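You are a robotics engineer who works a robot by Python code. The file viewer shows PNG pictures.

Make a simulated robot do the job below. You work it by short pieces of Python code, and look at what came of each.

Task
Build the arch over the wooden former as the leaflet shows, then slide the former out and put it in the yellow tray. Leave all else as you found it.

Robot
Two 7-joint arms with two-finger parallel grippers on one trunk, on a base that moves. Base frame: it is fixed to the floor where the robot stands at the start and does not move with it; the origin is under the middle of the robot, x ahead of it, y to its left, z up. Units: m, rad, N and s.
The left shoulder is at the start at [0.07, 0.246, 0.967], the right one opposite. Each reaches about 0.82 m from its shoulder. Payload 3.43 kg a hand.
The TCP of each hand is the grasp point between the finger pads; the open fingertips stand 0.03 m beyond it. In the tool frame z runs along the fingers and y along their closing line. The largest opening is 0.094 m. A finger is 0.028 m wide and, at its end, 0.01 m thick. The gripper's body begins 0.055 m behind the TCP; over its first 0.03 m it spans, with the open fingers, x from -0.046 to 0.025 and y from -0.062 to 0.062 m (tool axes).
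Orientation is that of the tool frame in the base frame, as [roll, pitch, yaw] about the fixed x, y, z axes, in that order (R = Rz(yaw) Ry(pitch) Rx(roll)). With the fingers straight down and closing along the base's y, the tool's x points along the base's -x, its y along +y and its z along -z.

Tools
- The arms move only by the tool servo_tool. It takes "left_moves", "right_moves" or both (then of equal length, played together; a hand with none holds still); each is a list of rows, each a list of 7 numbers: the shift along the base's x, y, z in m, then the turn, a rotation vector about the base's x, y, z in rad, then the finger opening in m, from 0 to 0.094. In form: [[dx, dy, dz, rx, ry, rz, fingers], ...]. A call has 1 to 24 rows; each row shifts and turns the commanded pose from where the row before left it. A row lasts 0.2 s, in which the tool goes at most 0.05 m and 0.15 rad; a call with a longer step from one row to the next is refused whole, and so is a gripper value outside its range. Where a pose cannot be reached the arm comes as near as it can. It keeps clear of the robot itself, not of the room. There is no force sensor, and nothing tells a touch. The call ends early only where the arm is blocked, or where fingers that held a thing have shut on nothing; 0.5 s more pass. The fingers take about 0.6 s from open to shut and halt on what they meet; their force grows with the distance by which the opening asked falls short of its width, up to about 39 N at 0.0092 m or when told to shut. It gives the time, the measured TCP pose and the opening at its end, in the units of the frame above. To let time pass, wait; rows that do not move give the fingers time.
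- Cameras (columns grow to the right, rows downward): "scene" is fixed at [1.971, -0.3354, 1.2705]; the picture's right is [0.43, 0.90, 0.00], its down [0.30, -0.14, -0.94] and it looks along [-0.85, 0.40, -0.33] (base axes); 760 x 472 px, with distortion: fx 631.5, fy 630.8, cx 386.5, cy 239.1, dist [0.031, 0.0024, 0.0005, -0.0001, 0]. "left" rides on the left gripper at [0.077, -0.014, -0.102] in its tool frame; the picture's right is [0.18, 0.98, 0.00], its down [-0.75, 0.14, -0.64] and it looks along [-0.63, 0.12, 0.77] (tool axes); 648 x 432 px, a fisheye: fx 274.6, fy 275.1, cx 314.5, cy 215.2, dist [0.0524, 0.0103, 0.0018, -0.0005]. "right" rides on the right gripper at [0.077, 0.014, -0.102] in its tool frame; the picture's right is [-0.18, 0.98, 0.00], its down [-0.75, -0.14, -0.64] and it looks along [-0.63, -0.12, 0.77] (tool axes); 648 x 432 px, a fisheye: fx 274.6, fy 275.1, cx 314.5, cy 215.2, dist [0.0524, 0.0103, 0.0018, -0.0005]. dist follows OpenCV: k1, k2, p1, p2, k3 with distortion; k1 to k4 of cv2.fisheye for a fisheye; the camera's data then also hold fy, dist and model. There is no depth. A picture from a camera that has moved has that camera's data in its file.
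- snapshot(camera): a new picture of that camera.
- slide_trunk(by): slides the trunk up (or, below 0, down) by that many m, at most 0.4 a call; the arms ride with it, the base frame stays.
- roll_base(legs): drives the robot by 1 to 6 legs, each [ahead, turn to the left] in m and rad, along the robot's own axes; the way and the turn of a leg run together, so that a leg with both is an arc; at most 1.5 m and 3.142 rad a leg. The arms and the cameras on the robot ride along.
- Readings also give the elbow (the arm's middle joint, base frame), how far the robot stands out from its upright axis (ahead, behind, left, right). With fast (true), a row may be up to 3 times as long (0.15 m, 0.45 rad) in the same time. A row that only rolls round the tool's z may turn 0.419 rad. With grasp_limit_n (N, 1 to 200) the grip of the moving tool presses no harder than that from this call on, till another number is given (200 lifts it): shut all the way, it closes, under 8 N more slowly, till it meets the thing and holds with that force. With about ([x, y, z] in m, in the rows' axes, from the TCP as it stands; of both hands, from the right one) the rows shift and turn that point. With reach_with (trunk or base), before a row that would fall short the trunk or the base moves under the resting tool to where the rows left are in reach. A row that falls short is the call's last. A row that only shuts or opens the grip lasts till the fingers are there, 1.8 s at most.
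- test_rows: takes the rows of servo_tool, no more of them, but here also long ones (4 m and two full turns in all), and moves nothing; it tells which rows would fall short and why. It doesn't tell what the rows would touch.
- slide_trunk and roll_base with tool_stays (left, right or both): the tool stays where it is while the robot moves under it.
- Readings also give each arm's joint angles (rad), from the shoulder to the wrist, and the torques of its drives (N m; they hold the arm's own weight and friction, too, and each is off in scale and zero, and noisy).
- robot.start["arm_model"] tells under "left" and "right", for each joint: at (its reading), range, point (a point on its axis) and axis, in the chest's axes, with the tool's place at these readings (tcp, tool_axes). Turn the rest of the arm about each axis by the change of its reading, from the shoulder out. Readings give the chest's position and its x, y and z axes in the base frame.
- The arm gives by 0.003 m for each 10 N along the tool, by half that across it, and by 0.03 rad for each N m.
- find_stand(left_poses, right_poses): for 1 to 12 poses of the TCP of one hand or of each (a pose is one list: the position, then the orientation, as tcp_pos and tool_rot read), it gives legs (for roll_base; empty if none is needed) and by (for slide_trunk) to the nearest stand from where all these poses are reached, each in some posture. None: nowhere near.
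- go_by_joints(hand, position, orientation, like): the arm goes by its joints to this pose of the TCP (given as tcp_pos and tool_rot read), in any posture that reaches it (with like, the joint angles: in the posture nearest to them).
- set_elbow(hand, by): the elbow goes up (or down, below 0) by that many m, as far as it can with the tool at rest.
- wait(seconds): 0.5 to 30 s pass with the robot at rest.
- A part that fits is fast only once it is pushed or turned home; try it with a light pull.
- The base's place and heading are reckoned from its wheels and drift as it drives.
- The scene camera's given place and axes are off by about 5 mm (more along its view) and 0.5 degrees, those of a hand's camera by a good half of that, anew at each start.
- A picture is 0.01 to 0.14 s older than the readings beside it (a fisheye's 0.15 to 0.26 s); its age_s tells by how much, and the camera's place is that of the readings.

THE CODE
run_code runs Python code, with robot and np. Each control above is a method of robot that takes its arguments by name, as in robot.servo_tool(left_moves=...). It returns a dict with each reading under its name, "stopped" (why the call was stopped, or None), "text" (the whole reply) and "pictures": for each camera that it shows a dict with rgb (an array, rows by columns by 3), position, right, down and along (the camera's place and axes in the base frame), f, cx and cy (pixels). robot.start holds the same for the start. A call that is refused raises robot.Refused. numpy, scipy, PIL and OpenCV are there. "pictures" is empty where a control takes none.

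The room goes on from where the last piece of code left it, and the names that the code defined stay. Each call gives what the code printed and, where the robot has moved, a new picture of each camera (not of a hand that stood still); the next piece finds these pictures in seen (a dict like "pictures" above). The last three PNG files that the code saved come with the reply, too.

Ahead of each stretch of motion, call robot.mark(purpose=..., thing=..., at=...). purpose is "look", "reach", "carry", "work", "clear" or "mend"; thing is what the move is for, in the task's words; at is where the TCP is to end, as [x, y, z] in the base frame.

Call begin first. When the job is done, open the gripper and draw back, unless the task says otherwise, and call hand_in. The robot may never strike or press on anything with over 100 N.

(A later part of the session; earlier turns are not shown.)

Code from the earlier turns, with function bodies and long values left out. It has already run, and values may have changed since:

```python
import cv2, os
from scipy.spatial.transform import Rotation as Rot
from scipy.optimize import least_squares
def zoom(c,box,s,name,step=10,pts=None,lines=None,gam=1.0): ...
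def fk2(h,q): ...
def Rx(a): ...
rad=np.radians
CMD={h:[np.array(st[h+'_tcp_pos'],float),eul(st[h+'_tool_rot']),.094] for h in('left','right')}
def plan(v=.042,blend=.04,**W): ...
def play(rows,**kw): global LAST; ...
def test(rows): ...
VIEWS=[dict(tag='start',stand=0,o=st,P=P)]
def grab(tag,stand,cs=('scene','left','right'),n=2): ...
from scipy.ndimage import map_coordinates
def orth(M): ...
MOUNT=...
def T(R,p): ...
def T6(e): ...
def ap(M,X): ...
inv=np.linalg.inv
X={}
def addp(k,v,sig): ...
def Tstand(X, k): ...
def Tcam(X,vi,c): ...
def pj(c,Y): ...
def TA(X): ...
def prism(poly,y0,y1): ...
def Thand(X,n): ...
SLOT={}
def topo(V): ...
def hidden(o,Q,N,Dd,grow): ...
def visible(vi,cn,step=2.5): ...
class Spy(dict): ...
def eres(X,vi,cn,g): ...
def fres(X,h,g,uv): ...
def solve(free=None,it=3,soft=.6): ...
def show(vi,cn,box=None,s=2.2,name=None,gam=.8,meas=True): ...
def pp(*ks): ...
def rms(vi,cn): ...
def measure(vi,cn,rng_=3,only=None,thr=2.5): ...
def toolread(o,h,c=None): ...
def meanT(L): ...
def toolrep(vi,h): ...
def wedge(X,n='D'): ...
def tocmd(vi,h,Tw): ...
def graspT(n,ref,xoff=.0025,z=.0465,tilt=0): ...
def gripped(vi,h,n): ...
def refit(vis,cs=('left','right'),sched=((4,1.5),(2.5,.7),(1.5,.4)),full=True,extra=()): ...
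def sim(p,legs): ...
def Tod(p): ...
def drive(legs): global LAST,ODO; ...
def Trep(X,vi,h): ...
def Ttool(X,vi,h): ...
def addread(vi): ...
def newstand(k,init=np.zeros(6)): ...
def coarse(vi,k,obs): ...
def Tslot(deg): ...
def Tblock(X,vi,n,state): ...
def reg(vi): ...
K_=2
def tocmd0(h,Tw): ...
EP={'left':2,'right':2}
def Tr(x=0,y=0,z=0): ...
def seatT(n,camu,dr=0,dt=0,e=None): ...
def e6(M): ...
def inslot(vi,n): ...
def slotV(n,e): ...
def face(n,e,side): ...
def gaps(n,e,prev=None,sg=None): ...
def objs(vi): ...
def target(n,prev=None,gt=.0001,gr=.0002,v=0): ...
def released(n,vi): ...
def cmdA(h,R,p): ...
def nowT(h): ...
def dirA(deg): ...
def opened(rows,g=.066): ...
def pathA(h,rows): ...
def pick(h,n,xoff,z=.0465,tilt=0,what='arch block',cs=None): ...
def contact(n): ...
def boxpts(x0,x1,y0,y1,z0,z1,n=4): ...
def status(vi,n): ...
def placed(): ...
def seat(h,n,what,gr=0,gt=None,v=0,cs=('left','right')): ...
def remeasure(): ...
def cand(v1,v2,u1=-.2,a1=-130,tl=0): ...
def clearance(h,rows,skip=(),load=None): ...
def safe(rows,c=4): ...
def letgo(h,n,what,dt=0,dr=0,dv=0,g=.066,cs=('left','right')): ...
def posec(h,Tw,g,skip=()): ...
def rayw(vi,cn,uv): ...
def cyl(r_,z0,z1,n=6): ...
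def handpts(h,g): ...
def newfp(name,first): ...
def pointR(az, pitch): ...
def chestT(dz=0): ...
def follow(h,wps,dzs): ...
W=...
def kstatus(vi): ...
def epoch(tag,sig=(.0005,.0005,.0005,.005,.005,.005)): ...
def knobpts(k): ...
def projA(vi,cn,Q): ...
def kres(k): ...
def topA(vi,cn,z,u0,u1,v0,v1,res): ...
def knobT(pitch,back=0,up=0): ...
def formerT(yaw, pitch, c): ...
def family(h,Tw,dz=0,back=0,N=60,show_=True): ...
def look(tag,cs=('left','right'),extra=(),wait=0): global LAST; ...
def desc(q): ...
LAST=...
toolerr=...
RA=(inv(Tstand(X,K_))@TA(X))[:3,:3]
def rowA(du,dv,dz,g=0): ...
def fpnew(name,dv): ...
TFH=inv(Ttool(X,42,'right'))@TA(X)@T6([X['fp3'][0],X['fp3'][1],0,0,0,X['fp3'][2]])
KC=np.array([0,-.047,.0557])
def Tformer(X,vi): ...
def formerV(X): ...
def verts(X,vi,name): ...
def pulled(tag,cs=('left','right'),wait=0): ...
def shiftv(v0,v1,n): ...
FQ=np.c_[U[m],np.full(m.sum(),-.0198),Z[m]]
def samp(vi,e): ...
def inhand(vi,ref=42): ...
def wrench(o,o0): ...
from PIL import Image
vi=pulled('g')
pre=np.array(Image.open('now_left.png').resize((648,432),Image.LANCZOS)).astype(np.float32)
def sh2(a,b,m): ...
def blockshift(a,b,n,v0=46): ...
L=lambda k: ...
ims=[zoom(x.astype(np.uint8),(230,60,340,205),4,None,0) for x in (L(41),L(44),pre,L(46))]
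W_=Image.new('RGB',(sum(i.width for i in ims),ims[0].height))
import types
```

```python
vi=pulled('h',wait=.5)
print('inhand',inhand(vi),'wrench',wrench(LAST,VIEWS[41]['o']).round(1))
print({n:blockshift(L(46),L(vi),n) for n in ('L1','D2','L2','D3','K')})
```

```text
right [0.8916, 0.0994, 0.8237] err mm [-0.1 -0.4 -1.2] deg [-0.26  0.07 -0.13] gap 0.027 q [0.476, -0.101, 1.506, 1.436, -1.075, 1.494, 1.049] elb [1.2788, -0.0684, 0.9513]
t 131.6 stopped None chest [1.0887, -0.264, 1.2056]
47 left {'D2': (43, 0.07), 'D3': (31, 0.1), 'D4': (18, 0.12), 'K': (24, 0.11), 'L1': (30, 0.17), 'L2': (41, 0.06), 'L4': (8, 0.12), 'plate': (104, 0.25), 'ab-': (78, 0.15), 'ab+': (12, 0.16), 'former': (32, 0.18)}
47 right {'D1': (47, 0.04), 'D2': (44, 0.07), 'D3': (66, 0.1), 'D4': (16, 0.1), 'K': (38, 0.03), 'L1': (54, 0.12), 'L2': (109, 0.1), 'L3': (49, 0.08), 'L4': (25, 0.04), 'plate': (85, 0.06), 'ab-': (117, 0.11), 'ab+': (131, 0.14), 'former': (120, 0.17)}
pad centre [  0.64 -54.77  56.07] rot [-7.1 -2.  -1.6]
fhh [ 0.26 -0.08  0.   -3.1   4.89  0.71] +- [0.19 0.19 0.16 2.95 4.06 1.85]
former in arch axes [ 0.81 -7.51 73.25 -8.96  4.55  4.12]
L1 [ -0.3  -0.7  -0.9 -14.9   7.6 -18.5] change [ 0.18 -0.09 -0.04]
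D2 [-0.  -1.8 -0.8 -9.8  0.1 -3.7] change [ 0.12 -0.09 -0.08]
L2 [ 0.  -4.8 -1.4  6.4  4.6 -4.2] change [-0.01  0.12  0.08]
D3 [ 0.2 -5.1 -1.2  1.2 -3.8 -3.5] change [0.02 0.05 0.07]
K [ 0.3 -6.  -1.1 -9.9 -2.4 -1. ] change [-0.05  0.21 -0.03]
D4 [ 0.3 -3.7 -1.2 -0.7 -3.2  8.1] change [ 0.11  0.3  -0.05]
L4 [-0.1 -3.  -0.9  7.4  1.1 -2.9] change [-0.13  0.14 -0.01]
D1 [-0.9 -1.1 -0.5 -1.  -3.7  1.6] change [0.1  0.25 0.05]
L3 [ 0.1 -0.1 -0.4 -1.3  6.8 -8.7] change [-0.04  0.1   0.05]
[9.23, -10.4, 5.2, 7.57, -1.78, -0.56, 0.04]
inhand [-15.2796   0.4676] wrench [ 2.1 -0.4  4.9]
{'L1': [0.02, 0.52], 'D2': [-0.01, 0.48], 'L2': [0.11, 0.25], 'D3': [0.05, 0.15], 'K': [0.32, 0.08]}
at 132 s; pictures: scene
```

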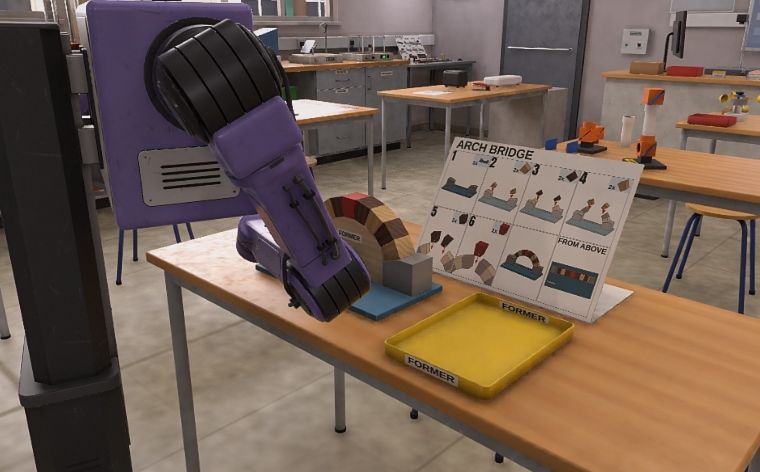

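```python
for k in range(40,48):
    try: print(k,VIEWS[k]['state']['fp'],(e6(inv(TA(X))@Tformer(X,k)@Tr(0,0,.073))*1e3).round(2))
    except Exception as e: print(k,e)
```

```text
40 OpenCV(4.12.0) /io/opencv/modules/calib3d/src/calibration_base.cpp:131: error: (-2:Unspecified error) in function 'void cv::Rodrigues(cv::InputArray, cv::OutputArray, cv::OutputArray)'
> Input matrix must be 1x3 or 3x1 for a rotation vector, or 3x3 for a rotation matrix:
>     '((srcSz == Size(3, 1) || srcSz == Size(1, 3)) && srccn == 1) || (srcSz == Size(1, 1) && srccn == 3) || (srcSz == Size(3, 3) && srccn == 1)'
> where
>     'srcSz' is [1 x 0]

41 OpenCV(4.12.0) /io/opencv/modules/calib3d/src/calibration_base.cpp:131: error: (-2:Unspecified error) in function 'void cv::Rodrigues(cv::InputArray, cv::OutputArray, cv::OutputArray)'
> Input matrix must be 1x3 or 3x1 for a rotation vector, or 3x3 for a rotation matrix:
>     '((srcSz == Size(3, 1) || srcSz == Size(1, 3)) && srccn == 1) || (srcSz == Size(1, 1) && srccn == 3) || (srcSz == Size(3, 3) && srccn == 1)'
> where
>     'srcSz' is [1 x 0]

42 OpenCV(4.12.0) /io/opencv/modules/calib3d/src/calibration_base.cpp:131: error: (-2:Unspecified error) in function 'void cv::Rodrigues(cv::InputArray, cv::OutputArray, cv::OutputArray)'
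> Input matrix must be 1x3 or 3x1 for a rotation vector, or 3x3 for a rotation matrix:
>     '((srcSz == Size(3, 1) || srcSz == Size(1, 3)) && srccn == 1) || (srcSz == Size(1, 1) && srccn == 3) || (srcSz == Size(3, 3) && srccn == 1)'
> where
>     'srcSz' is [1 x 0]

43 fhd [ 0.34 -6.09 73.4  12.37  2.77  3.01]
44 fhe [  0.21 -13.4   73.65  20.78  -1.02   1.01]
45 fhf [ 0.72 -7.69 73.16 -9.11  2.58  2.94]
46 fhg [ 0.79 -7.66 73.13 -9.13  4.23  3.83]
47 fhh [ 0.81 -7.51 73.25 -8.96  4.55  4.12]
at 132 s; pictures: none, as the robot has not moved
```

```python
def hp(vi):
    c=VIEWS[vi]['P']['right']
    if 'hp' not in c: g=np.log(c['rgb'].astype(np.float32).mean(2)+5); c['hp']=cv2.GaussianBlur(g,(0,0),.8)-cv2.GaussianBlur(g,(0,0),3)
    return c['hp']
print(FQ.shape,FQ.min(0),FQ.max(0),KC)
FB=np.array([0,-.02,.0135])
def sampA(vi,e):
    q=projA(vi,'right',ap(Tr(*FB)@T6(np.array(e)*1e-3)@Tr(*-FB),FQ)); return map_coordinates(hp(vi),q.T[::-1],order=3).astype(float)
def fpose(vi,e0):
    a=sampA(41,np.zeros(6)); st=np.diag([.1,.1,.1,1,1,1])
    f=least_squares(lambda e:sampA(vi,e)-a,np.array(e0,float),jac=lambda e:np.array([(sampA(vi,e+d)-sampA(vi,e-d))/(2*d.sum()) for d in st]).T,loss='soft_l1',f_scale=.01,x_scale=np.diag(st))
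    e=f.x; print(vi,'front-bottom shift',e[:3].round(2),'rot',e[3:].round(1),'rear edge dz',round(e[2]+.04*e[3],2),'rms',f.fun.std().round(4)); return e
for k,e0 in ((42,[0,0,0,0,0,0]),(43,[0,-5.6,0,10,0,0]),(44,[0,-12.3,0,20,0,0]),(46,[.6,-8.3,.3,-9,0,0]),(47,[.6,-8.1,.3,-9,0,0])): fpose(k,np.array(e0)+1e-3)
```

```text
(18455, 3) [-0.085  -0.0198  0.024 ] [ 0.0844 -0.0198  0.1206] [ 0.     -0.047   0.0557]
42 front-bottom shift [-0.08  0.11  0.01] rot [ 1.2 -0.6 -1.3] rear edge dz 0.06 rms 0.0119
43 front-bottom shift [ 0.09 -5.73 -0.03] rot [13.  -0.6 -0.4] rear edge dz 0.5 rms 0.0129
44 front-bottom shift [  0.   -12.5   -0.01] rot [17.8 -0.6 -1.6] rear edge dz 0.7 rms 0.0126
46 front-bottom shift [ 0.39 -8.65  0.39] rot [-11.4  -0.2  -1.3] rear edge dz -0.07 rms 0.0161
47 front-bottom shift [ 0.37 -8.49  0.47] rot [-13.4  -0.9  -1. ] rear edge dz -0.07 rms 0.0161
at 132 s; pictures: none, as the robot has not moved
```

```python
rows=np.array([rowA(-.15,.3,.6),rowA(-.15,1.,.5),rowA(0,1.4,0),rowA(0,1.3,0),rowA(0,.8,0)])
robot.mark(purpose='mend',thing='arch',at=(CMD['right'][0]+rows[:,:3].sum(0)).tolist())
o=play({'right':rows})
vi=pulled('i',wait=.5)
print('wrench',wrench(LAST,VIEWS[41]['o']).round(1))
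e=fpose(vi,[.2,-4,.9,-24,.1,.1])
print({n:blockshift(L(47),L(vi),n) for n in ('L1','D2','L2','D3','K')})
```

```text
right [0.8896, 0.1023, 0.8247] err mm [-0.2 -1.9 -1.3] deg [-0.01  0.06 -0.22] gap 0.027 q [0.482, -0.112, 1.51, 1.419, -1.072, 1.484, 1.058] elb [1.2779, -0.0667, 0.9543]
t 132.9 stopped None chest [1.0891, -0.2642, 1.2056]
right [0.8895, 0.1024, 0.8248] err mm [-0.3 -1.8 -1.2] deg [-0.01  0.06 -0.22] gap 0.027 q [0.482, -0.112, 1.51, 1.419, -1.072, 1.484, 1.056] elb [1.2779, -0.0667, 0.9543]
t 133.4 stopped None chest [1.0891, -0.2642, 1.2056]
48 left {'D2': (48, 0.11), 'D3': (35, 0.09), 'D4': (25, 0.1), 'K': (30, 0.11), 'L1': (31, 0.15), 'L2': (42, 0.07), 'L4': (8, 0.14), 'plate': (101, 0.26), 'ab-': (81, 0.17), 'ab+': (17, 0.12), 'former': (20, 0.17)}
48 right {'D1': (56, 0.04), 'D2': (54, 0.13), 'D3': (75, 0.11), 'D4': (20, 0.37), 'K': (43, 0.09), 'L1': (55, 0.23), 'L2': (112, 0.16), 'L3': (79, 0.09), 'L4': (17, 0.1), 'plate': (85, 0.1), 'ab-': (128, 0.14), 'ab+': (152, 0.15), 'former': (84, 0.15)}
pad centre [  0.04 -49.93  56.72] rot [-2.7 -2.3 -3.2]
fhi [  0.14  -0.03  -0.07 -19.29   3.44  -0.42] +- [0.2  0.17 0.24 3.88 3.39 1.78]
former in arch axes [  0.19  -2.43  73.27 -20.77   2.78   1.43]
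L1 [ -0.3  -0.3  -0.9   5.4   9.6 -15.1] change [ 0.07  0.32 -0.07]
D2 [ 0.2 -1.4 -1.1 -0.5  0.2  1.3] change [ 0.25  0.4  -0.29]
L2 [  0.4  -3.3  -0.8 -10.5  -1.7   4. ] change [0.39 1.5  0.65]
D3 [  0.2  -3.1  -0.8 -12.2  -3.    2.4] change [0.06 2.01 0.43]
K [  0.2  -3.5  -0.8 -15.2  -2.4  -4.9] change [-0.08  2.55  0.3 ]
D4 [  1.2  -2.9  -0.8 -14.5  -5.5  18.5] change [0.92 0.8  0.35]
L4 [ 0.  -1.5 -0.4 -4.9  0.8 -2.6] change [0.12 1.59 0.57]
D1 [-0.8 -0.5 -0.6  6.9 -2.6  1.6] change [ 0.1   0.65 -0.14]
L3 [-0.9 -0.7 -0.9  9.   1.4 -4.4] change [-1.03 -0.59 -0.52]
[8.56, -10.09, 4.57, 7.27, -1.26, -0.68, 0.03]
wrench [-0.1  0.3  1.8]
48 front-bottom shift [-0.21 -4.06  0.96] rot [-24.4  -0.4  -2.4] rear edge dz -0.02 rms 0.0137
{'L1': [0.14, -0.42], 'D2': [0.53, -0.23], 'L2': [2.33, 0.02], 'D3': [2.85, 0.14], 'K': [2.76, 0.07]}
at 133 s; pictures: scene, right
```

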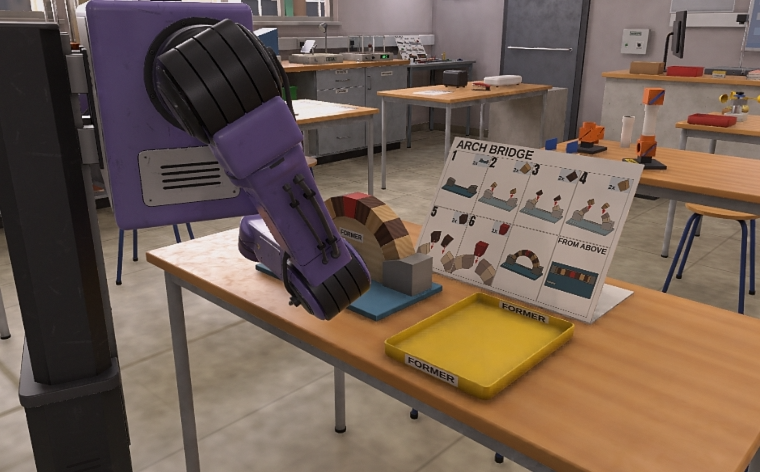

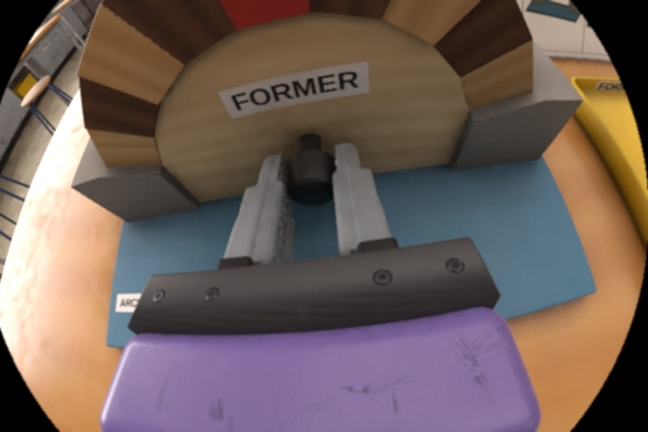

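```python
rows=np.array([rowA(0,1.3,.1),rowA(0,1.5,0),rowA(0,1.2,0)])
robot.mark(purpose='mend',thing='arch',at=(CMD['right'][0]+rows[:,:3].sum(0)).tolist())
o=play({'right':rows})
vi=pulled('j',wait=.5)
print('wrench',wrench(LAST,VIEWS[41]['o']).round(1))
e=fpose(vi,[-.2,-.3,1.,-26,.1,-2])
print({n:blockshift(L(48),L(vi),n) for n in ('L1','D2','L2','D3','K')})
print({n:blockshift(L(41),L(vi),n,41) for n in ('L1','D2','L2','D3','K')})
zoom(VIEWS[vi]['P']['right'],(60,0,600,230),3,'zr.png',0,gam=.7)
zoom(robot.snapshot(camera='scene')['pictures']['scene'],(310,180,450,310),7,'zs.png',0)
```

```text
right [0.8878, 0.1069, 0.8254] err mm [-0.6 -1.1 -0.7] deg [-0.22 -0.02 -0.45] gap 0.027 q [0.489, -0.117, 1.517, 1.41, -1.056, 1.475, 1.054] elb [1.2767, -0.0662, 0.9531]
t 134.4 stopped None chest [1.0889, -0.2639, 1.2055]
right [0.8877, 0.107, 0.8255] err mm [-0.7 -1.  -0.6] deg [-0.22 -0.02 -0.34] gap 0.027 q [0.489, -0.117, 1.517, 1.41, -1.056, 1.475, 1.056] elb [1.2767, -0.0662, 0.9531]
t 134.9 stopped None chest [1.0889, -0.2639, 1.2056]
49 left {'D1': (3, 0.24), 'D2': (48, 0.08), 'D3': (35, 0.09), 'D4': (18, 0.11), 'K': (24, 0.09), 'L1': (32, 0.1), 'L2': (42, 0.09), 'L3': (5, 0.17), 'L4': (8, 0.32), 'plate': (101, 0.24), 'ab-': (82, 0.15), 'ab+': (19, 0.19), 'former': (15, 0.21)}
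49 right {'D1': (85, 0.1), 'D2': (72, 0.09), 'D3': (37, 0.09), 'D4': (27, 0.28), 'K': (44, 0.09), 'L1': (62, 0.07), 'L2': (75, 0.18), 'L3': (74, 0.07), 'L4': (43, 0.06), 'plate': (83, 0.1), 'ab-': (122, 0.09), 'ab+': (154, 0.16), 'former': (60, 0.2)}
pad centre [ -0.09 -45.63  56.95] rot [-6.6 -2.1 -1.7]
fhj [  0.09  -0.07  -0.43 -15.81   0.83  -1.3 ] +- [0.21 0.17 0.2  3.76 3.81 1.8 ]
former in arch axes [ -0.06   1.84  73.11 -21.22   0.45   2.04]
L1 [-0.1  0.1 -0.6  6.1  7.3 -7.1] change [0.2  0.45 0.35]
D2 [ 0.1 -0.5 -0.7 -0.7  1.6 -2.8] change [-0.1   0.96  0.4 ]
L2 [  0.5  -1.3  -0.7 -18.8  -8.5   8.4] change [0.1  1.99 0.06]
D3 [  0.4   0.3  -0.9 -25.7  -2.7   1.9] change [ 0.14  3.44 -0.06]
K [  0.2  -0.1  -0.7 -25.   -3.5  -5.9] change [0.03 3.4  0.09]
D4 [  1.3  -2.5  -1.  -13.8  -2.8  18.6] change [ 0.02  0.37 -0.15]
L4 [ 0.   0.7 -0.5 -8.3  2.9 -4.3] change [-0.03  2.14 -0.1 ]
D1 [-0.8  0.1 -0.6 12.8 -3.1  0.3] change [-0.03  0.55 -0.01]
L3 [ -0.5  -0.2  -0.7  10.1   5.4 -15.4] change [0.37 0.51 0.24]
[9.27, -10.81, 4.95, 7.82, -1.71, -0.76, 0.06]
wrench [0.7 0.1 4.5]
49 front-bottom shift [-0.38  0.07  1.12] rot [-27.5  -0.2  -0.9] rear edge dz 0.02 rms 0.014
{'L1': [0.36, -0.04], 'D2': [0.82, 0.02], 'L2': [2.17, -0.03], 'D3': [3.1, 0.05], 'K': [3.11, 0.42]}
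{'L1': [0.49, 0.08], 'D2': [0.09, 0.16], 'L2': [0.35, 0.18], 'D3': [1.14, 0.26], 'K': [1.41, -0.05]}
at 135 s; pictures: scene, right, zr.png, zs.png
```

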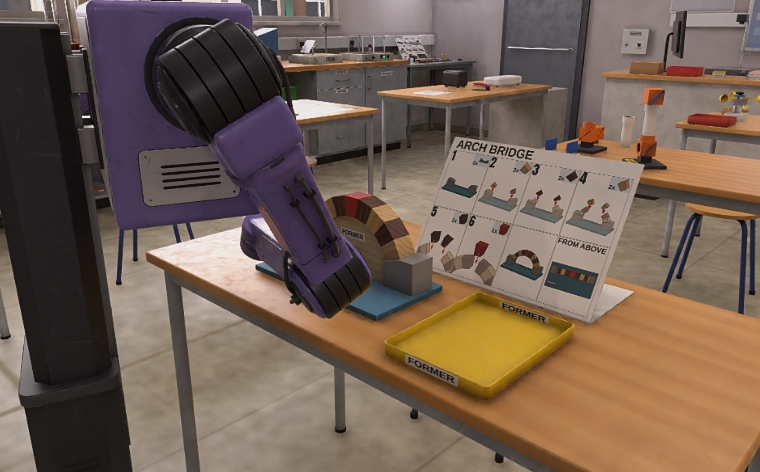

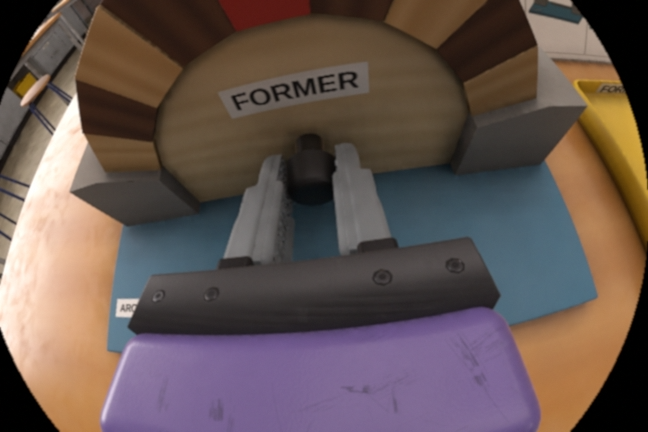

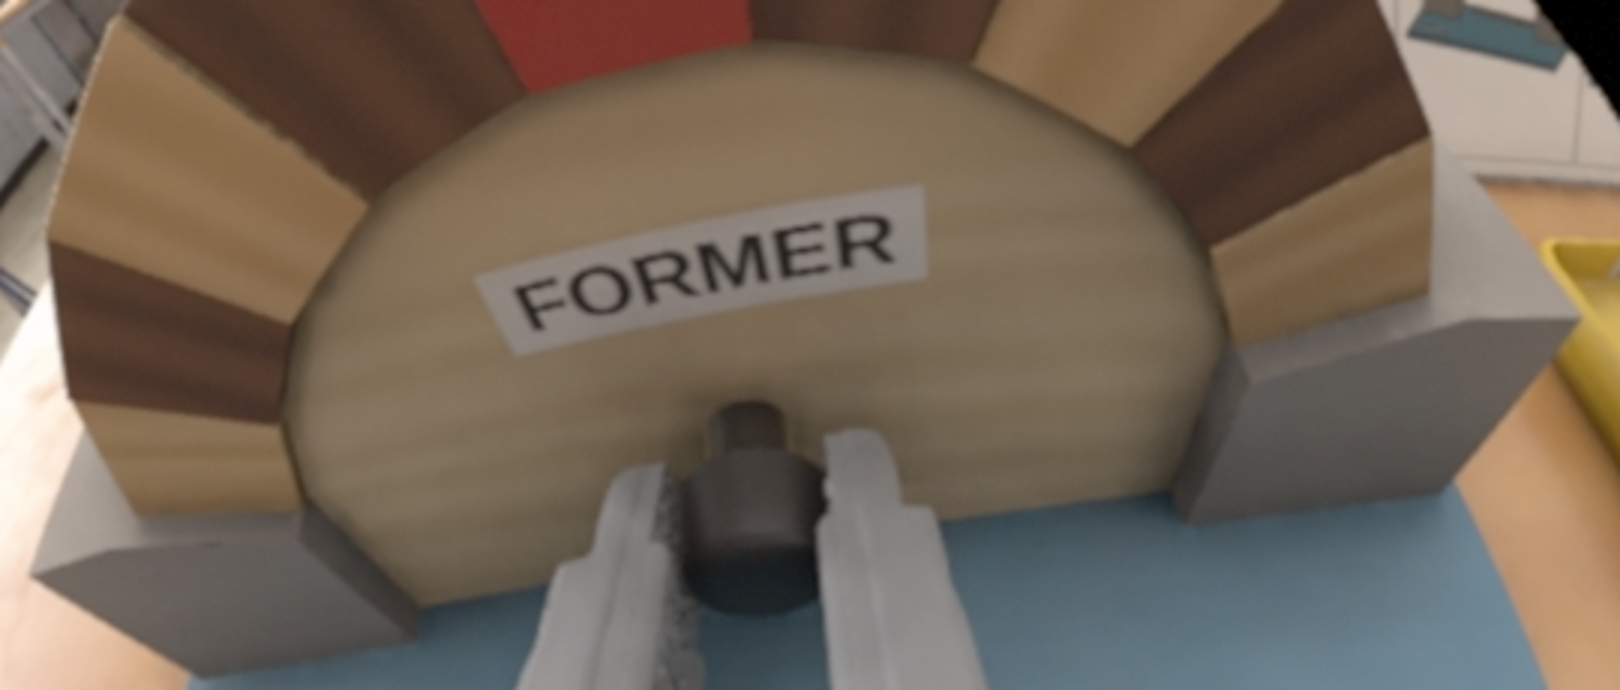

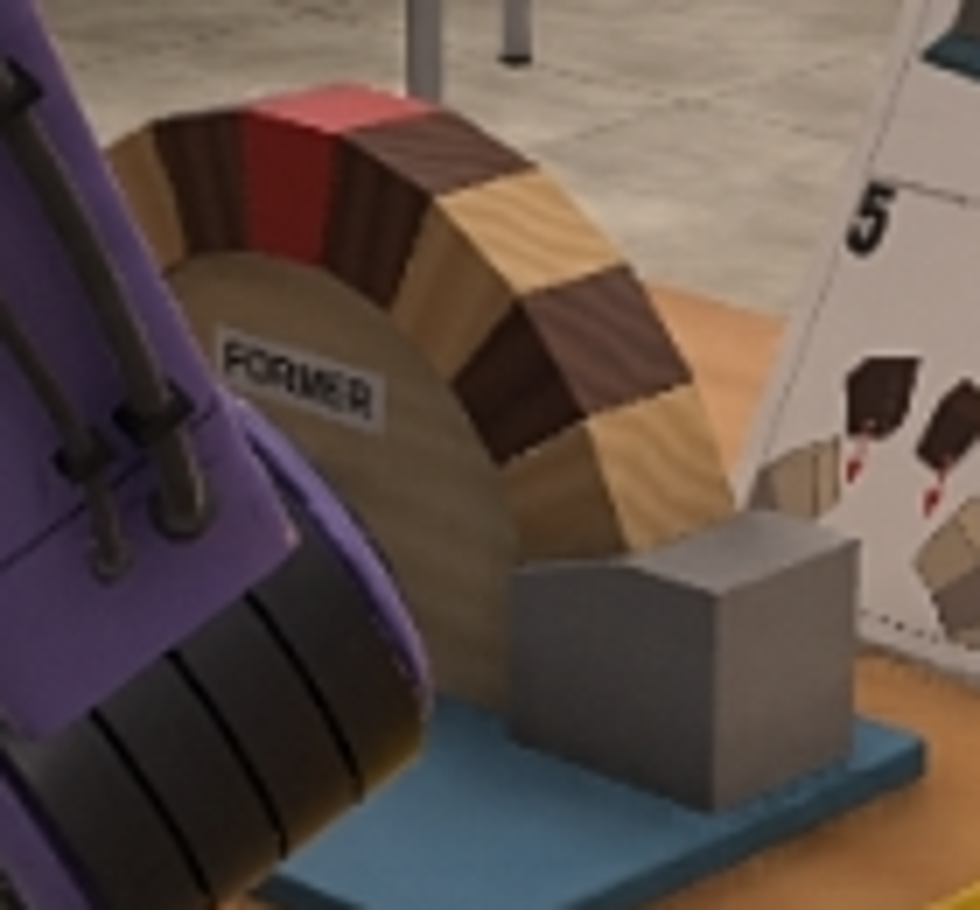

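```python
rows=np.array([rowA(.1,.6,-1.),rowA(.1,.3,-.85),rowA(0,-1.5,0),rowA(0,-3,0),rowA(0,-3.5,0.05),rowA(0,-3,0.05)])
robot.mark(purpose='work',thing='former',at=(CMD['right'][0]+rows[:,:3].sum(0)).tolist())
o=play({'right':rows})
vi=pulled('k',wait=.5)
print('wrench',wrench(LAST,VIEWS[41]['o']).round(1))
e=fpose(vi,[.1,-8,.2,-5,.1,-1])
print({n:blockshift(L(49),L(vi),n,41) for n in ('L1','D2','L2','D3','K')})
print({n:blockshift(L(41),L(vi),n,41) for n in ('L1','D2','L2','D3','K')})
```

```text
right [0.8909, 0.0987, 0.8235] err mm [-1.1  0.2 -0.8] deg [ 0.22  0.11 -0.22] gap 0.027 q [0.48, -0.103, 1.496, 1.431, -1.082, 1.497, 1.061] elb [1.2805, -0.0698, 0.9502]
t 136.5 stopped None chest [1.089, -0.2637, 1.2056]
right [0.8909, 0.0986, 0.8236] err mm [-1.1  0.1 -0.7] deg [ 0.22  0.11 -0.22] gap 0.027 q [0.48, -0.105, 1.497, 1.429, -1.082, 1.497, 1.059] elb [1.2805, -0.0698, 0.9502]
t 137.0 stopped None chest [1.0891, -0.2638, 1.2056]
50 left {'D1': (4, 0.22), 'D2': (49, 0.1), 'D3': (32, 0.07), 'D4': (19, 0.17), 'K': (28, 0.06), 'L1': (32, 0.08), 'L2': (36, 0.1), 'L4': (6, 0.04), 'plate': (102, 0.24), 'ab-': (80, 0.18), 'ab+': (13, 0.18), 'former': (32, 0.27)}
50 right {'D1': (63, 0.11), 'D2': (73, 0.14), 'D3': (28, 0.09), 'D4': (19, 0.16), 'K': (32, 0.07), 'L1': (60, 0.08), 'L2': (66, 0.17), 'L3': (73, 0.11), 'L4': (37, 0.06), 'plate': (85, 0.06), 'ab-': (118, 0.1), 'ab+': (129, 0.12), 'former': (165, 0.37)}
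pad centre [  0.57 -55.08  55.32] rot [-0.6 -2.7 -2.7]
fhk [ 0.12  0.02  0.21 -2.21  3.95  0.28] +- [0.21 0.21 0.16 3.25 5.19 2.29]
former in arch axes [ 0.64 -7.85 73.05 -1.6   2.94  2.62]
L1 [-0.   0.2 -0.6  4.9  5.5 -6.4] change [0.06 0.04 0.03]
D2 [ 0.  -0.3 -0.8  4.6  2.7 -6.3] change [-0.08  0.12 -0.1 ]
L2 [  0.3  -1.2  -0.9 -18.7 -10.1   6.2] change [-0.19  0.07 -0.15]
D3 [  0.3   0.1  -1.6 -14.9   0.1  -1.8] change [-0.03 -0.26 -0.73]
K [  0.4  -0.4  -1.4 -11.3  -2.5  -7.9] change [ 0.11 -0.31 -0.71]
D4 [  1.2   0.3  -1.1 -13.7  -2.9   7.4] change [-0.1   2.77 -0.16]
L4 [-0.1  0.7 -0.8 -4.4  0.7 -2.9] change [-0.1  -0.03 -0.37]
D1 [-0.3  0.4 -0.6  6.8 -0.1 -7.6] change [0.5  0.29 0.02]
L3 [ -0.5  -0.3  -0.7   4.1   5.8 -17.3] change [ 0.09 -0.08  0.01]
[6.4, -9.74, 3.17, 6.81, -0.56, -0.34, 0.08]
wrench [-0.1 -3.4 -0.6]
50 front-bottom shift [ 0.36 -8.29 -0.02] rot [-0.7 -0.8 -2.3] rear edge dz -0.05 rms 0.0154
{'L1': [-0.08, -0.08], 'D2': [-0.06, -0.17], 'L2': [-0.2, -0.26], 'D3': [-0.74, -0.42], 'K': [-0.95, -0.39]}
{'L1': [0.41, -0.01], 'D2': [0.04, -0.01], 'L2': [0.16, -0.08], 'D3': [0.41, -0.16], 'K': [0.43, -0.42]}
at 137 s; pictures: scene, right
```

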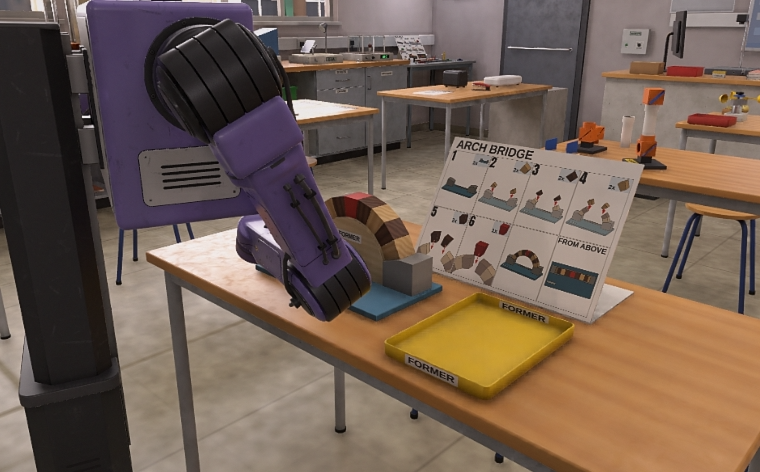

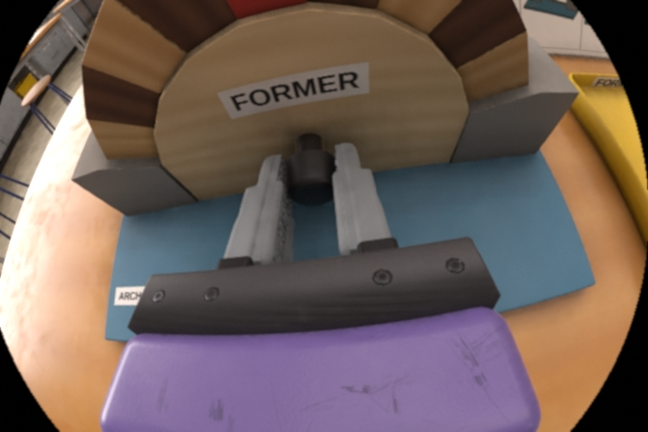

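```python
rows=np.array([rowA(-.15,-2.5,.25),rowA(-.1,-4.5,.15),rowA(0,-5,.1),rowA(0,-4,.1)])
robot.mark(purpose='work',thing='former',at=(CMD['right'][0]+rows[:,:3].sum(0)).tolist())
o=play({'right':rows})
vi=pulled('l',wait=.5)
print('wrench',wrench(LAST,VIEWS[41]['o']).round(1))
e=fpose(vi,[.1,-24.2,.2,-5,.1,-1])
print({n:blockshift(L(50),L(vi),n,41) for n in ('L1','D2','L2','D3','K')})
```

```text
right [0.8949, 0.0833, 0.8243] err mm [-2.2 -0.1 -0.6] deg [-0.06  0.04 -0.16] gap 0.027 q [0.449, -0.082, 1.491, 1.477, -1.119, 1.531, 1.035] elb [1.2895, -0.0793, 0.9471]
t 138.7 stopped None chest [1.0888, -0.2638, 1.2058]
right [0.895, 0.0833, 0.8244] err mm [-2.1 -0.1 -0.5] deg [-0.16 -0.02 -0.22] gap 0.027 q [0.449, -0.08, 1.491, 1.478, -1.117, 1.531, 1.033] elb [1.2895, -0.0793, 0.9471]
t 139.2 stopped None chest [1.0888, -0.2638, 1.2058]
51 left {'D1': (3, 0.28), 'D2': (50, 0.1), 'D3': (33, 0.08), 'D4': (21, 0.11), 'K': (28, 0.08), 'L1': (31, 0.12), 'L2': (44, 0.07), 'L4': (13, 0.06), 'plate': (109, 0.28), 'ab-': (81, 0.13), 'ab+': (4, 0.08), 'former': (67, 0.16)}
51 right {'D1': (55, 0.07), 'D2': (72, 0.1), 'D3': (17, 0.03), 'K': (3, 0.04), 'L1': (51, 0.05), 'L2': (54, 0.1), 'L3': (66, 0.1), 'L4': (22, 0.06), 'plate': (75, 0.07), 'ab-': (95, 0.1), 'ab+': (115, 0.13), 'former': (208, 0.52)}
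pad centre [  0.19 -71.33  56.16] rot [-6.3 -2.5 -0.7]
fhl [ 0.04 -0.32  0.25 -1.6   2.61 -1.83] +- [0.14 0.14 0.15 2.19 2.77 1.35]
former in arch axes [  0.16 -24.35  73.69  -6.65   1.8    2.51]
L1 [-0.1  0.2 -0.5  3.   3.1 -3.2] change [-0.04  0.01  0.07]
D2 [-0.  -0.3 -0.8  0.7  2.  -4.4] change [-0.05  0.03  0.05]
L2 [ 0.1 -0.9 -1.4 -9.4 -4.   2.2] change [-0.17  0.33 -0.58]
D3 [  0.2   0.3  -1.6 -13.6  -0.7   1.2] change [-0.15  0.19  0.04]
K [  0.2  -0.1  -1.4  -9.4  -3.3 -11.4] change [-0.19  0.28 -0.  ]
D4 [  1.    0.9  -1.4 -11.   -4.5  -0.5] change [-0.12  0.61 -0.23]
L4 [-0.1  0.8 -1.  -5.6  2.7  7.4] change [-0.01  0.18 -0.14]
D1 [ -0.    0.6  -0.5   8.3  -1.3 -11.3] change [0.26 0.2  0.08]
L3 [ -0.5  -0.4  -0.7   4.6   6.7 -17.6] change [-0.09 -0.15 -0.03]
[7.64, -9.45, 4.24, 7.89, -1.44, -0.51, 0.07]
wrench [ 1.8 -2.9  4. ]
51 front-bottom shift [ -0.1  -25.05   0.54] rot [-14.1  -0.5  -0.1] rear edge dz -0.03 rms 0.0158
{'L1': [0.01, 0.19], 'D2': [-0.06, 0.22], 'L2': [-0.1, 0.21], 'D3': [-0.04, 0.16], 'K': [-0.08, 0.11]}
at 139 s; pictures: scene, right
```

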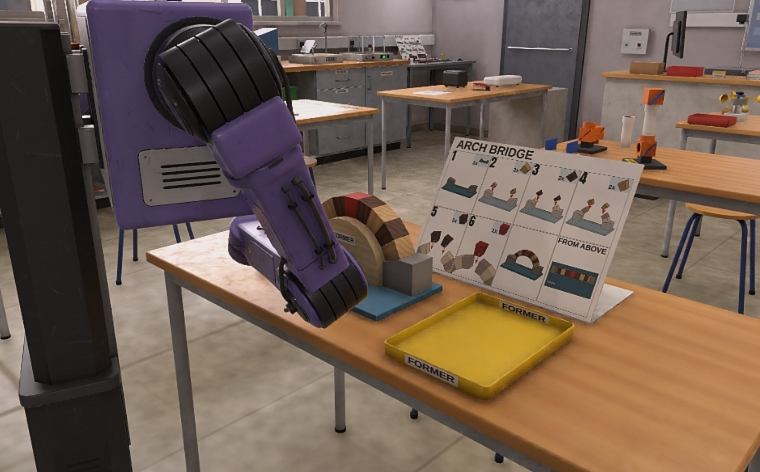

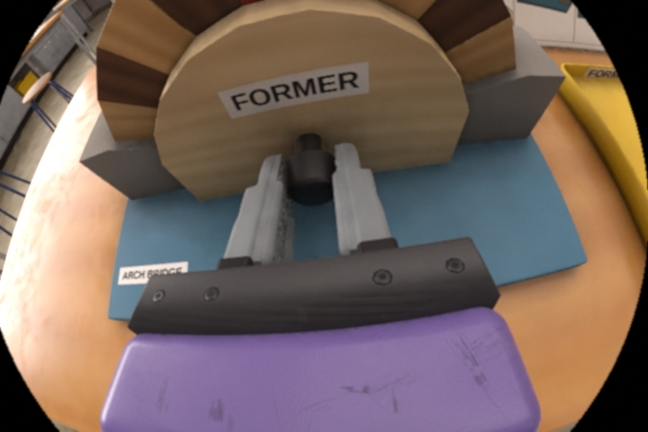

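```python
print(TFH.round(4)); print(formerV(X).round(4))
```

```text
[[ 0.0006  0.4237  0.9058 -0.0302]
 [ 1.     -0.0051  0.0017 -0.0003]
 [ 0.0053  0.9058 -0.4237  0.0852]
 [ 0.      0.      0.      1.    ]]
[[ 0.0946 -0.0198  0.0134]
 [ 0.0946 -0.0198  0.0635]
 [ 0.0922 -0.0198  0.07  ]
 [ 0.0894 -0.0198  0.0763]
 [ 0.0862 -0.0198  0.0825]
 [ 0.0825 -0.0198  0.0883]
 [ 0.0784 -0.0198  0.094 ]
 [ 0.0739 -0.0198  0.0993]
 [ 0.0691 -0.0198  0.1043]
 [ 0.0639 -0.0198  0.1089]
 [ 0.0585 -0.0198  0.1132]
 [ 0.0527 -0.0198  0.1171]
 [ 0.0467 -0.0198  0.1206]
 [ 0.0405 -0.0198  0.1236]
 [ 0.034  -0.0198  0.1262]
 [ 0.0274 -0.0198  0.1283]
 [ 0.0207 -0.0198  0.13  ]
 [ 0.0138 -0.0198  0.1312]
 [ 0.0069 -0.0198  0.132 ]
 [ 0.     -0.0198  0.1322]
 [-0.0069 -0.0198  0.132 ]
 [-0.0138 -0.0198  0.1312]
 [-0.0207 -0.0198  0.13  ]
 [-0.0274 -0.0198  0.1283]
 [-0.034  -0.0198  0.1262]
 [-0.0405 -0.0198  0.1236]
 [-0.0467 -0.0198  0.1206]
 [-0.0527 -0.0198  0.1171]
 [-0.0585 -0.0198  0.1132]
 [-0.0639 -0.0198  0.1089]
 [-0.0691 -0.0198  0.1043]
 [-0.0739 -0.0198  0.0993]
 [-0.0784 -0.0198  0.094 ]
 [-0.0825 -0.0198  0.0883]
 [-0.0862 -0.0198  0.0825]
 [-0.0894 -0.0198  0.0763]
 [-0.0922 -0.0198  0.07  ]
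 [-0.0946 -0.0198  0.0635]
 [-0.0946 -0.0198  0.0134]
 [ 0.0946  0.0198  0.0134]
 [ 0.0946  0.0198  0.0635]
 [ 0.0922  0.0198  0.07  ]
 [ 0.0894  0.0198  0.0763]
 [ 0.0862  0.0198  0.0825]
 [ 0.0825  0.0198  0.0883]
 [ 0.0784  0.0198  0.094 ]
 [ 0.0739  0.0198  0.0993]
 [ 0.0691  0.0198  0.1043]
 [ 0.0639  0.0198  0.1089]
 [ 0.0585  0.0198  0.1132]
 [ 0.0527  0.0198  0.1171]
 [ 0.0467  0.0198  0.1206]
 [ 0.0405  0.0198  0.1236]
 [ 0.034   0.0198  0.1262]
 [ 0.0274  0.0198  0.1283]
 [ 0.0207  0.0198  0.13  ]
 [ 0.0138  0.0198  0.1312]
 [ 0.0069  0.0198  0.132 ]
 [ 0.      0.0198  0.1322]
 [-0.0069  0.0198  0.132 ]
 [-0.0138  0.0198  0.1312]
 [-0.0207  0.0198  0.13  ]
 [-0.0274  0.0198  0.1283]
 [-0.034   0.0198  0.1262]
 [-0.0405  0.0198  0.1236]
 [-0.0467  0.0198  0.1206]
 [-0.0527  0.0198  0.1171]
 [-0.0585  0.0198  0.1132]
 [-0.0639  0.0198  0.1089]
 [-0.0691  0.0198  0.1043]
 [-0.0739  0.0198  0.0993]
 [-0.0784  0.0198  0.094 ]
 [-0.0825  0.0198  0.0883]
 [-0.0862  0.0198  0.0825]
 [-0.0894  0.0198  0.0763]
 [-0.0922  0.0198  0.07  ]
 [-0.0946  0.0198  0.0635]
 [-0.0946  0.0198  0.0134]]
at 139 s; pictures: none, as the robot has not moved
```

```python
def padT(yaw,pitch,c):
    R=pointR(90+yaw,pitch); return TA(X)@T(R,np.array(c)-R[:,2]*.019)
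def rowAr(du,dv,dz,dp=0,g=0): return [*(RA@np.array([du,dv,dz])*1e-3),*(RA@np.array([-rad(dp),0,0])),g]
def loadpts(slip=0):
    V=formerV(X); V=np.r_[V,[[u,v,.0134] for u in np.linspace(-.09,.09,9) for v in(-.02,.02)],[[u,v,z] for u in(-.0946,.0946) for v in(-.02,0,.02) for z in(.025,.04,.052)]]
    return ap(TFH@Tr(*KC)@T(Rx(rad(-slip)),np.zeros(3))@Tr(*-KC),V)
pull=np.array([rowAr(0,-3,-.1),rowAr(0,-5.5,0),rowAr(0,-6,0),rowAr(0,-7,0),rowAr(0,-9,0),rowAr(0,-12,.5),rowAr(0,-13,5,2.5),rowAr(0,-8,6.5,3.5)])
test({'right':pull}); clearance('right',{'right':pull},skip=('former','knob','plate'),load=loadpts())
sv=list(CMD['right'])
CMD['right']=[sv[0]+pull[:,:3].sum(0),Rot.from_rotvec(pull[:,3:6].sum(0)).as_matrix()@sv[1],0]
for wps in ([(0,55,[.01,-.155,.115]),(-20,78,[.14,-.17,.15]),(-65,98,[.30,-.115,.15]),(-88.7,110,[.347,-.077,.115])],):
    carry=plan(v=.036,right=[(*tocmd0('right',padT(*w)),0) for w in wps])
    print(len(carry['right']))
    comb=np.r_[[np.r_[pull[:,:6].sum(0),0]],carry['right']]
    CMD['right']=list(sv)
    test({'right':comb})
    for s in (0,20,40): clearance('right',{'right':comb},skip=('former','knob'),load=loadpts(s))
CMD['right']=list(sv)
```

```text
8 rows: every row is in reach
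right clearance D3:-1 L2:-1 L2:-1 L2:-1 ab-:1 ab+:9 ab+:21 ab+:31
24
25 rows: right hand would fall short: row 5, 6, 7, 8, 9, 10, 11, 12, 13, 14, 15, 16, 17, 18, 19, 20, 21 (row 5: the arm would meet the robot's body; short by 0.016 m and 0.122 rad; another posture of the arm reaches the last pose; with reach_with the robot looks for a place from which the rows are in reach)
right clearance L2:0 plate:5 plate:7 plate:12 plate:19 plate:26 plate:31 plate:36 K:38 D1:40 D1:42 D1:37 ab+:32 ab+:27 ab+:20 ab+:18 ab+:22 ab+:26 ab+:39 ab+:61 ab+:78 plate:88 plate:104 finleaf:110 finleaf:107
right clearance plate:-5 plate:-3 plate:-6 plate:-3 plate:6 plate:16 plate:24 plate:30 plate:38 ab+:39 ab+:42 ab+:41 ab+:35 ab+:29 ab+:25 ab+:23 ab+:22 ab+:27 ab+:28 ab+:48 plate:64 plate:72 plate:87 plate:98 plate:105
right clearance plate:-6 plate:-5 plate:-5 plate:-3 plate:8 plate:19 plate:31 ab+:40 ab+:45 ab+:52 ab+:59 ab+:57 ab+:50 ab+:43 ab+:35 ab+:33 ab+:28 ab+:27 ab+:28 ab+:31 ab+:47 ab+:63 plate:76 plate:82 plate:90
at 139 s; pictures: scene
```

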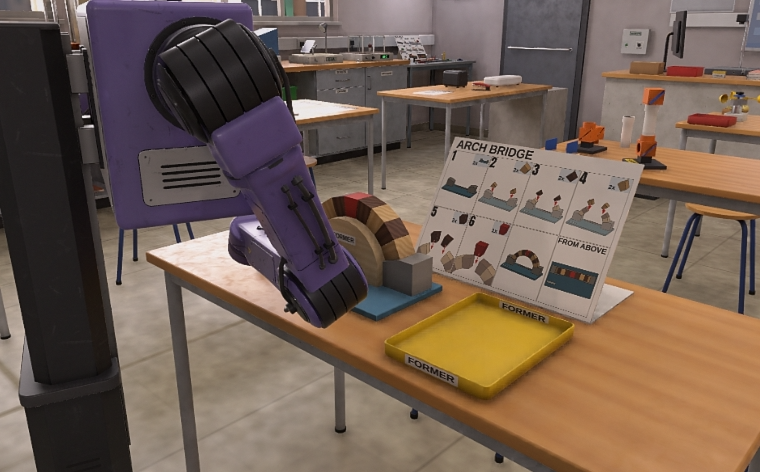

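```python
def trycarry(wps,v=.04,cl=False,pre_=None):
    sv=list(CMD['right'])
    if pre_ is not None: CMD['right']=[sv[0]+pre_[:,:3].sum(0),Rot.from_rotvec(pre_[:,3:6].sum(0)).as_matrix()@sv[1],0]
    try: carry=plan(v=v,blend=.06,right=[(*tocmd0('right',padT(*w)),0) for w in wps])
    finally: CMD['right']=list(sv)
    comb=carry['right'] if pre_ is None else np.r_[[np.r_[pre_[:,:6].sum(0),0]],carry['right']]
    test({'right':comb})
    if cl:
        for s in (0,20,40): clearance('right',{'right':comb},skip=('former','knob'),load=loadpts(s))
    return carry
t_,R_,Pp_,Aa_=fk2('right',LAST['right_joint angles']); print('joints from tcp',[(R_.T@(p-t_)).round(3).tolist() for p in Pp_]); print(np.round(Pp_,3))
for wps in ([(0,35,[.10,-.14,.10]),(0,50,[.25,-.135,.125]),(-30,85,[.34,-.10,.14]),(-88.7,110,[.347,-.077,.115])],
            [(8,40,[.10,-.145,.10]),(5,65,[.25,-.145,.13]),(-35,95,[.34,-.10,.14]),(-88.7,110,[.347,-.077,.115])],
            [(10,42,[.10,-.15,.10]),(20,65,[.25,-.16,.13]),(55,90,[.36,-.12,.14]),(91.3,110,[.381,-.077,.115])],
            [(0,31,[.10,-.135,.09]),(0,38,[.25,-.13,.12]),(-10,70,[.34,-.10,.14]),(-88.7,110,[.347,-.077,.115])],
            ):
    trycarry(wps,v=.05,pre_=pull)
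```

```text
joints from tcp [[0.178, 0.257, -0.515], [0.167, 0.322, -0.537], [0.113, 0.329, -0.469], [-0.01, 0.315, -0.306], [-0.02, 0.217, -0.254], [0.0, -0.0, -0.19], [-0.0, -0.0, -0.135]]
[[ 0.07  -0.177  0.   ]
 [ 0.07  -0.246  0.   ]
 [ 0.107 -0.239 -0.078]
 [ 0.192 -0.194 -0.259]
 [ 0.198 -0.087 -0.29 ]
 [ 0.183  0.139 -0.301]
 [ 0.23   0.157 -0.324]]
22 rows: every row is in reach
21 rows: every row is in reach
19 rows: every row is in reach
23 rows: every row is in reach
at 139 s; pictures: scene
```

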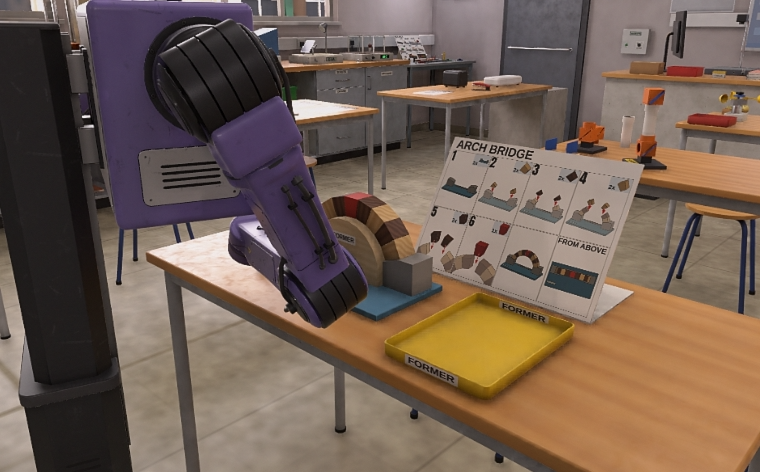

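```python
robot.mark(purpose='work',thing='former',at=(CMD['right'][0]+pull[:,:3].sum(0)).tolist())
o=play({'right':pull})
LAST=robot.wait(seconds=.5)
grab('m',K_); vi=len(VIEWS)-1
for h in MOUNT: VIEWS[vi]['ep'+h]=EP[h]
reg(vi)
print(vi,'inhand',inhand(vi),inhand(51),LAST['right_finger_gap'])
print({n:blockshift(L(51),L(vi),n,41) for n in ('L1','D2','L2','D3','K')})
zoom(VIEWS[vi]['P']['left'],(120,0,400,230),4,'zl.png',0)
zoom(VIEWS[vi]['P']['scene'],(240,170,470,350),5,'zs.png',0)
```

```text
right [0.9177, 0.0225, 0.8378] err mm [-0.6 -1.   1. ] deg [-0.14 -0.14  0.43] gap 0.027 q [0.379, -0.009, 1.454, 1.696, -1.152, 1.723, 0.855] elb [1.3081, -0.0957, 0.9362]
t 141.2 stopped None chest [1.089, -0.2637, 1.2057]
52 inhand [-78.2114   7.8083] [-17.6716   1.4385] 0.027
{'L1': [0.01, -0.15], 'D2': [-0.02, -0.17], 'L2': [-0.21, -0.17], 'D3': [-0.15, -0.15], 'K': [0.04, -0.16]}
at 142 s; pictures: scene, right, zl.png, zs.png
```

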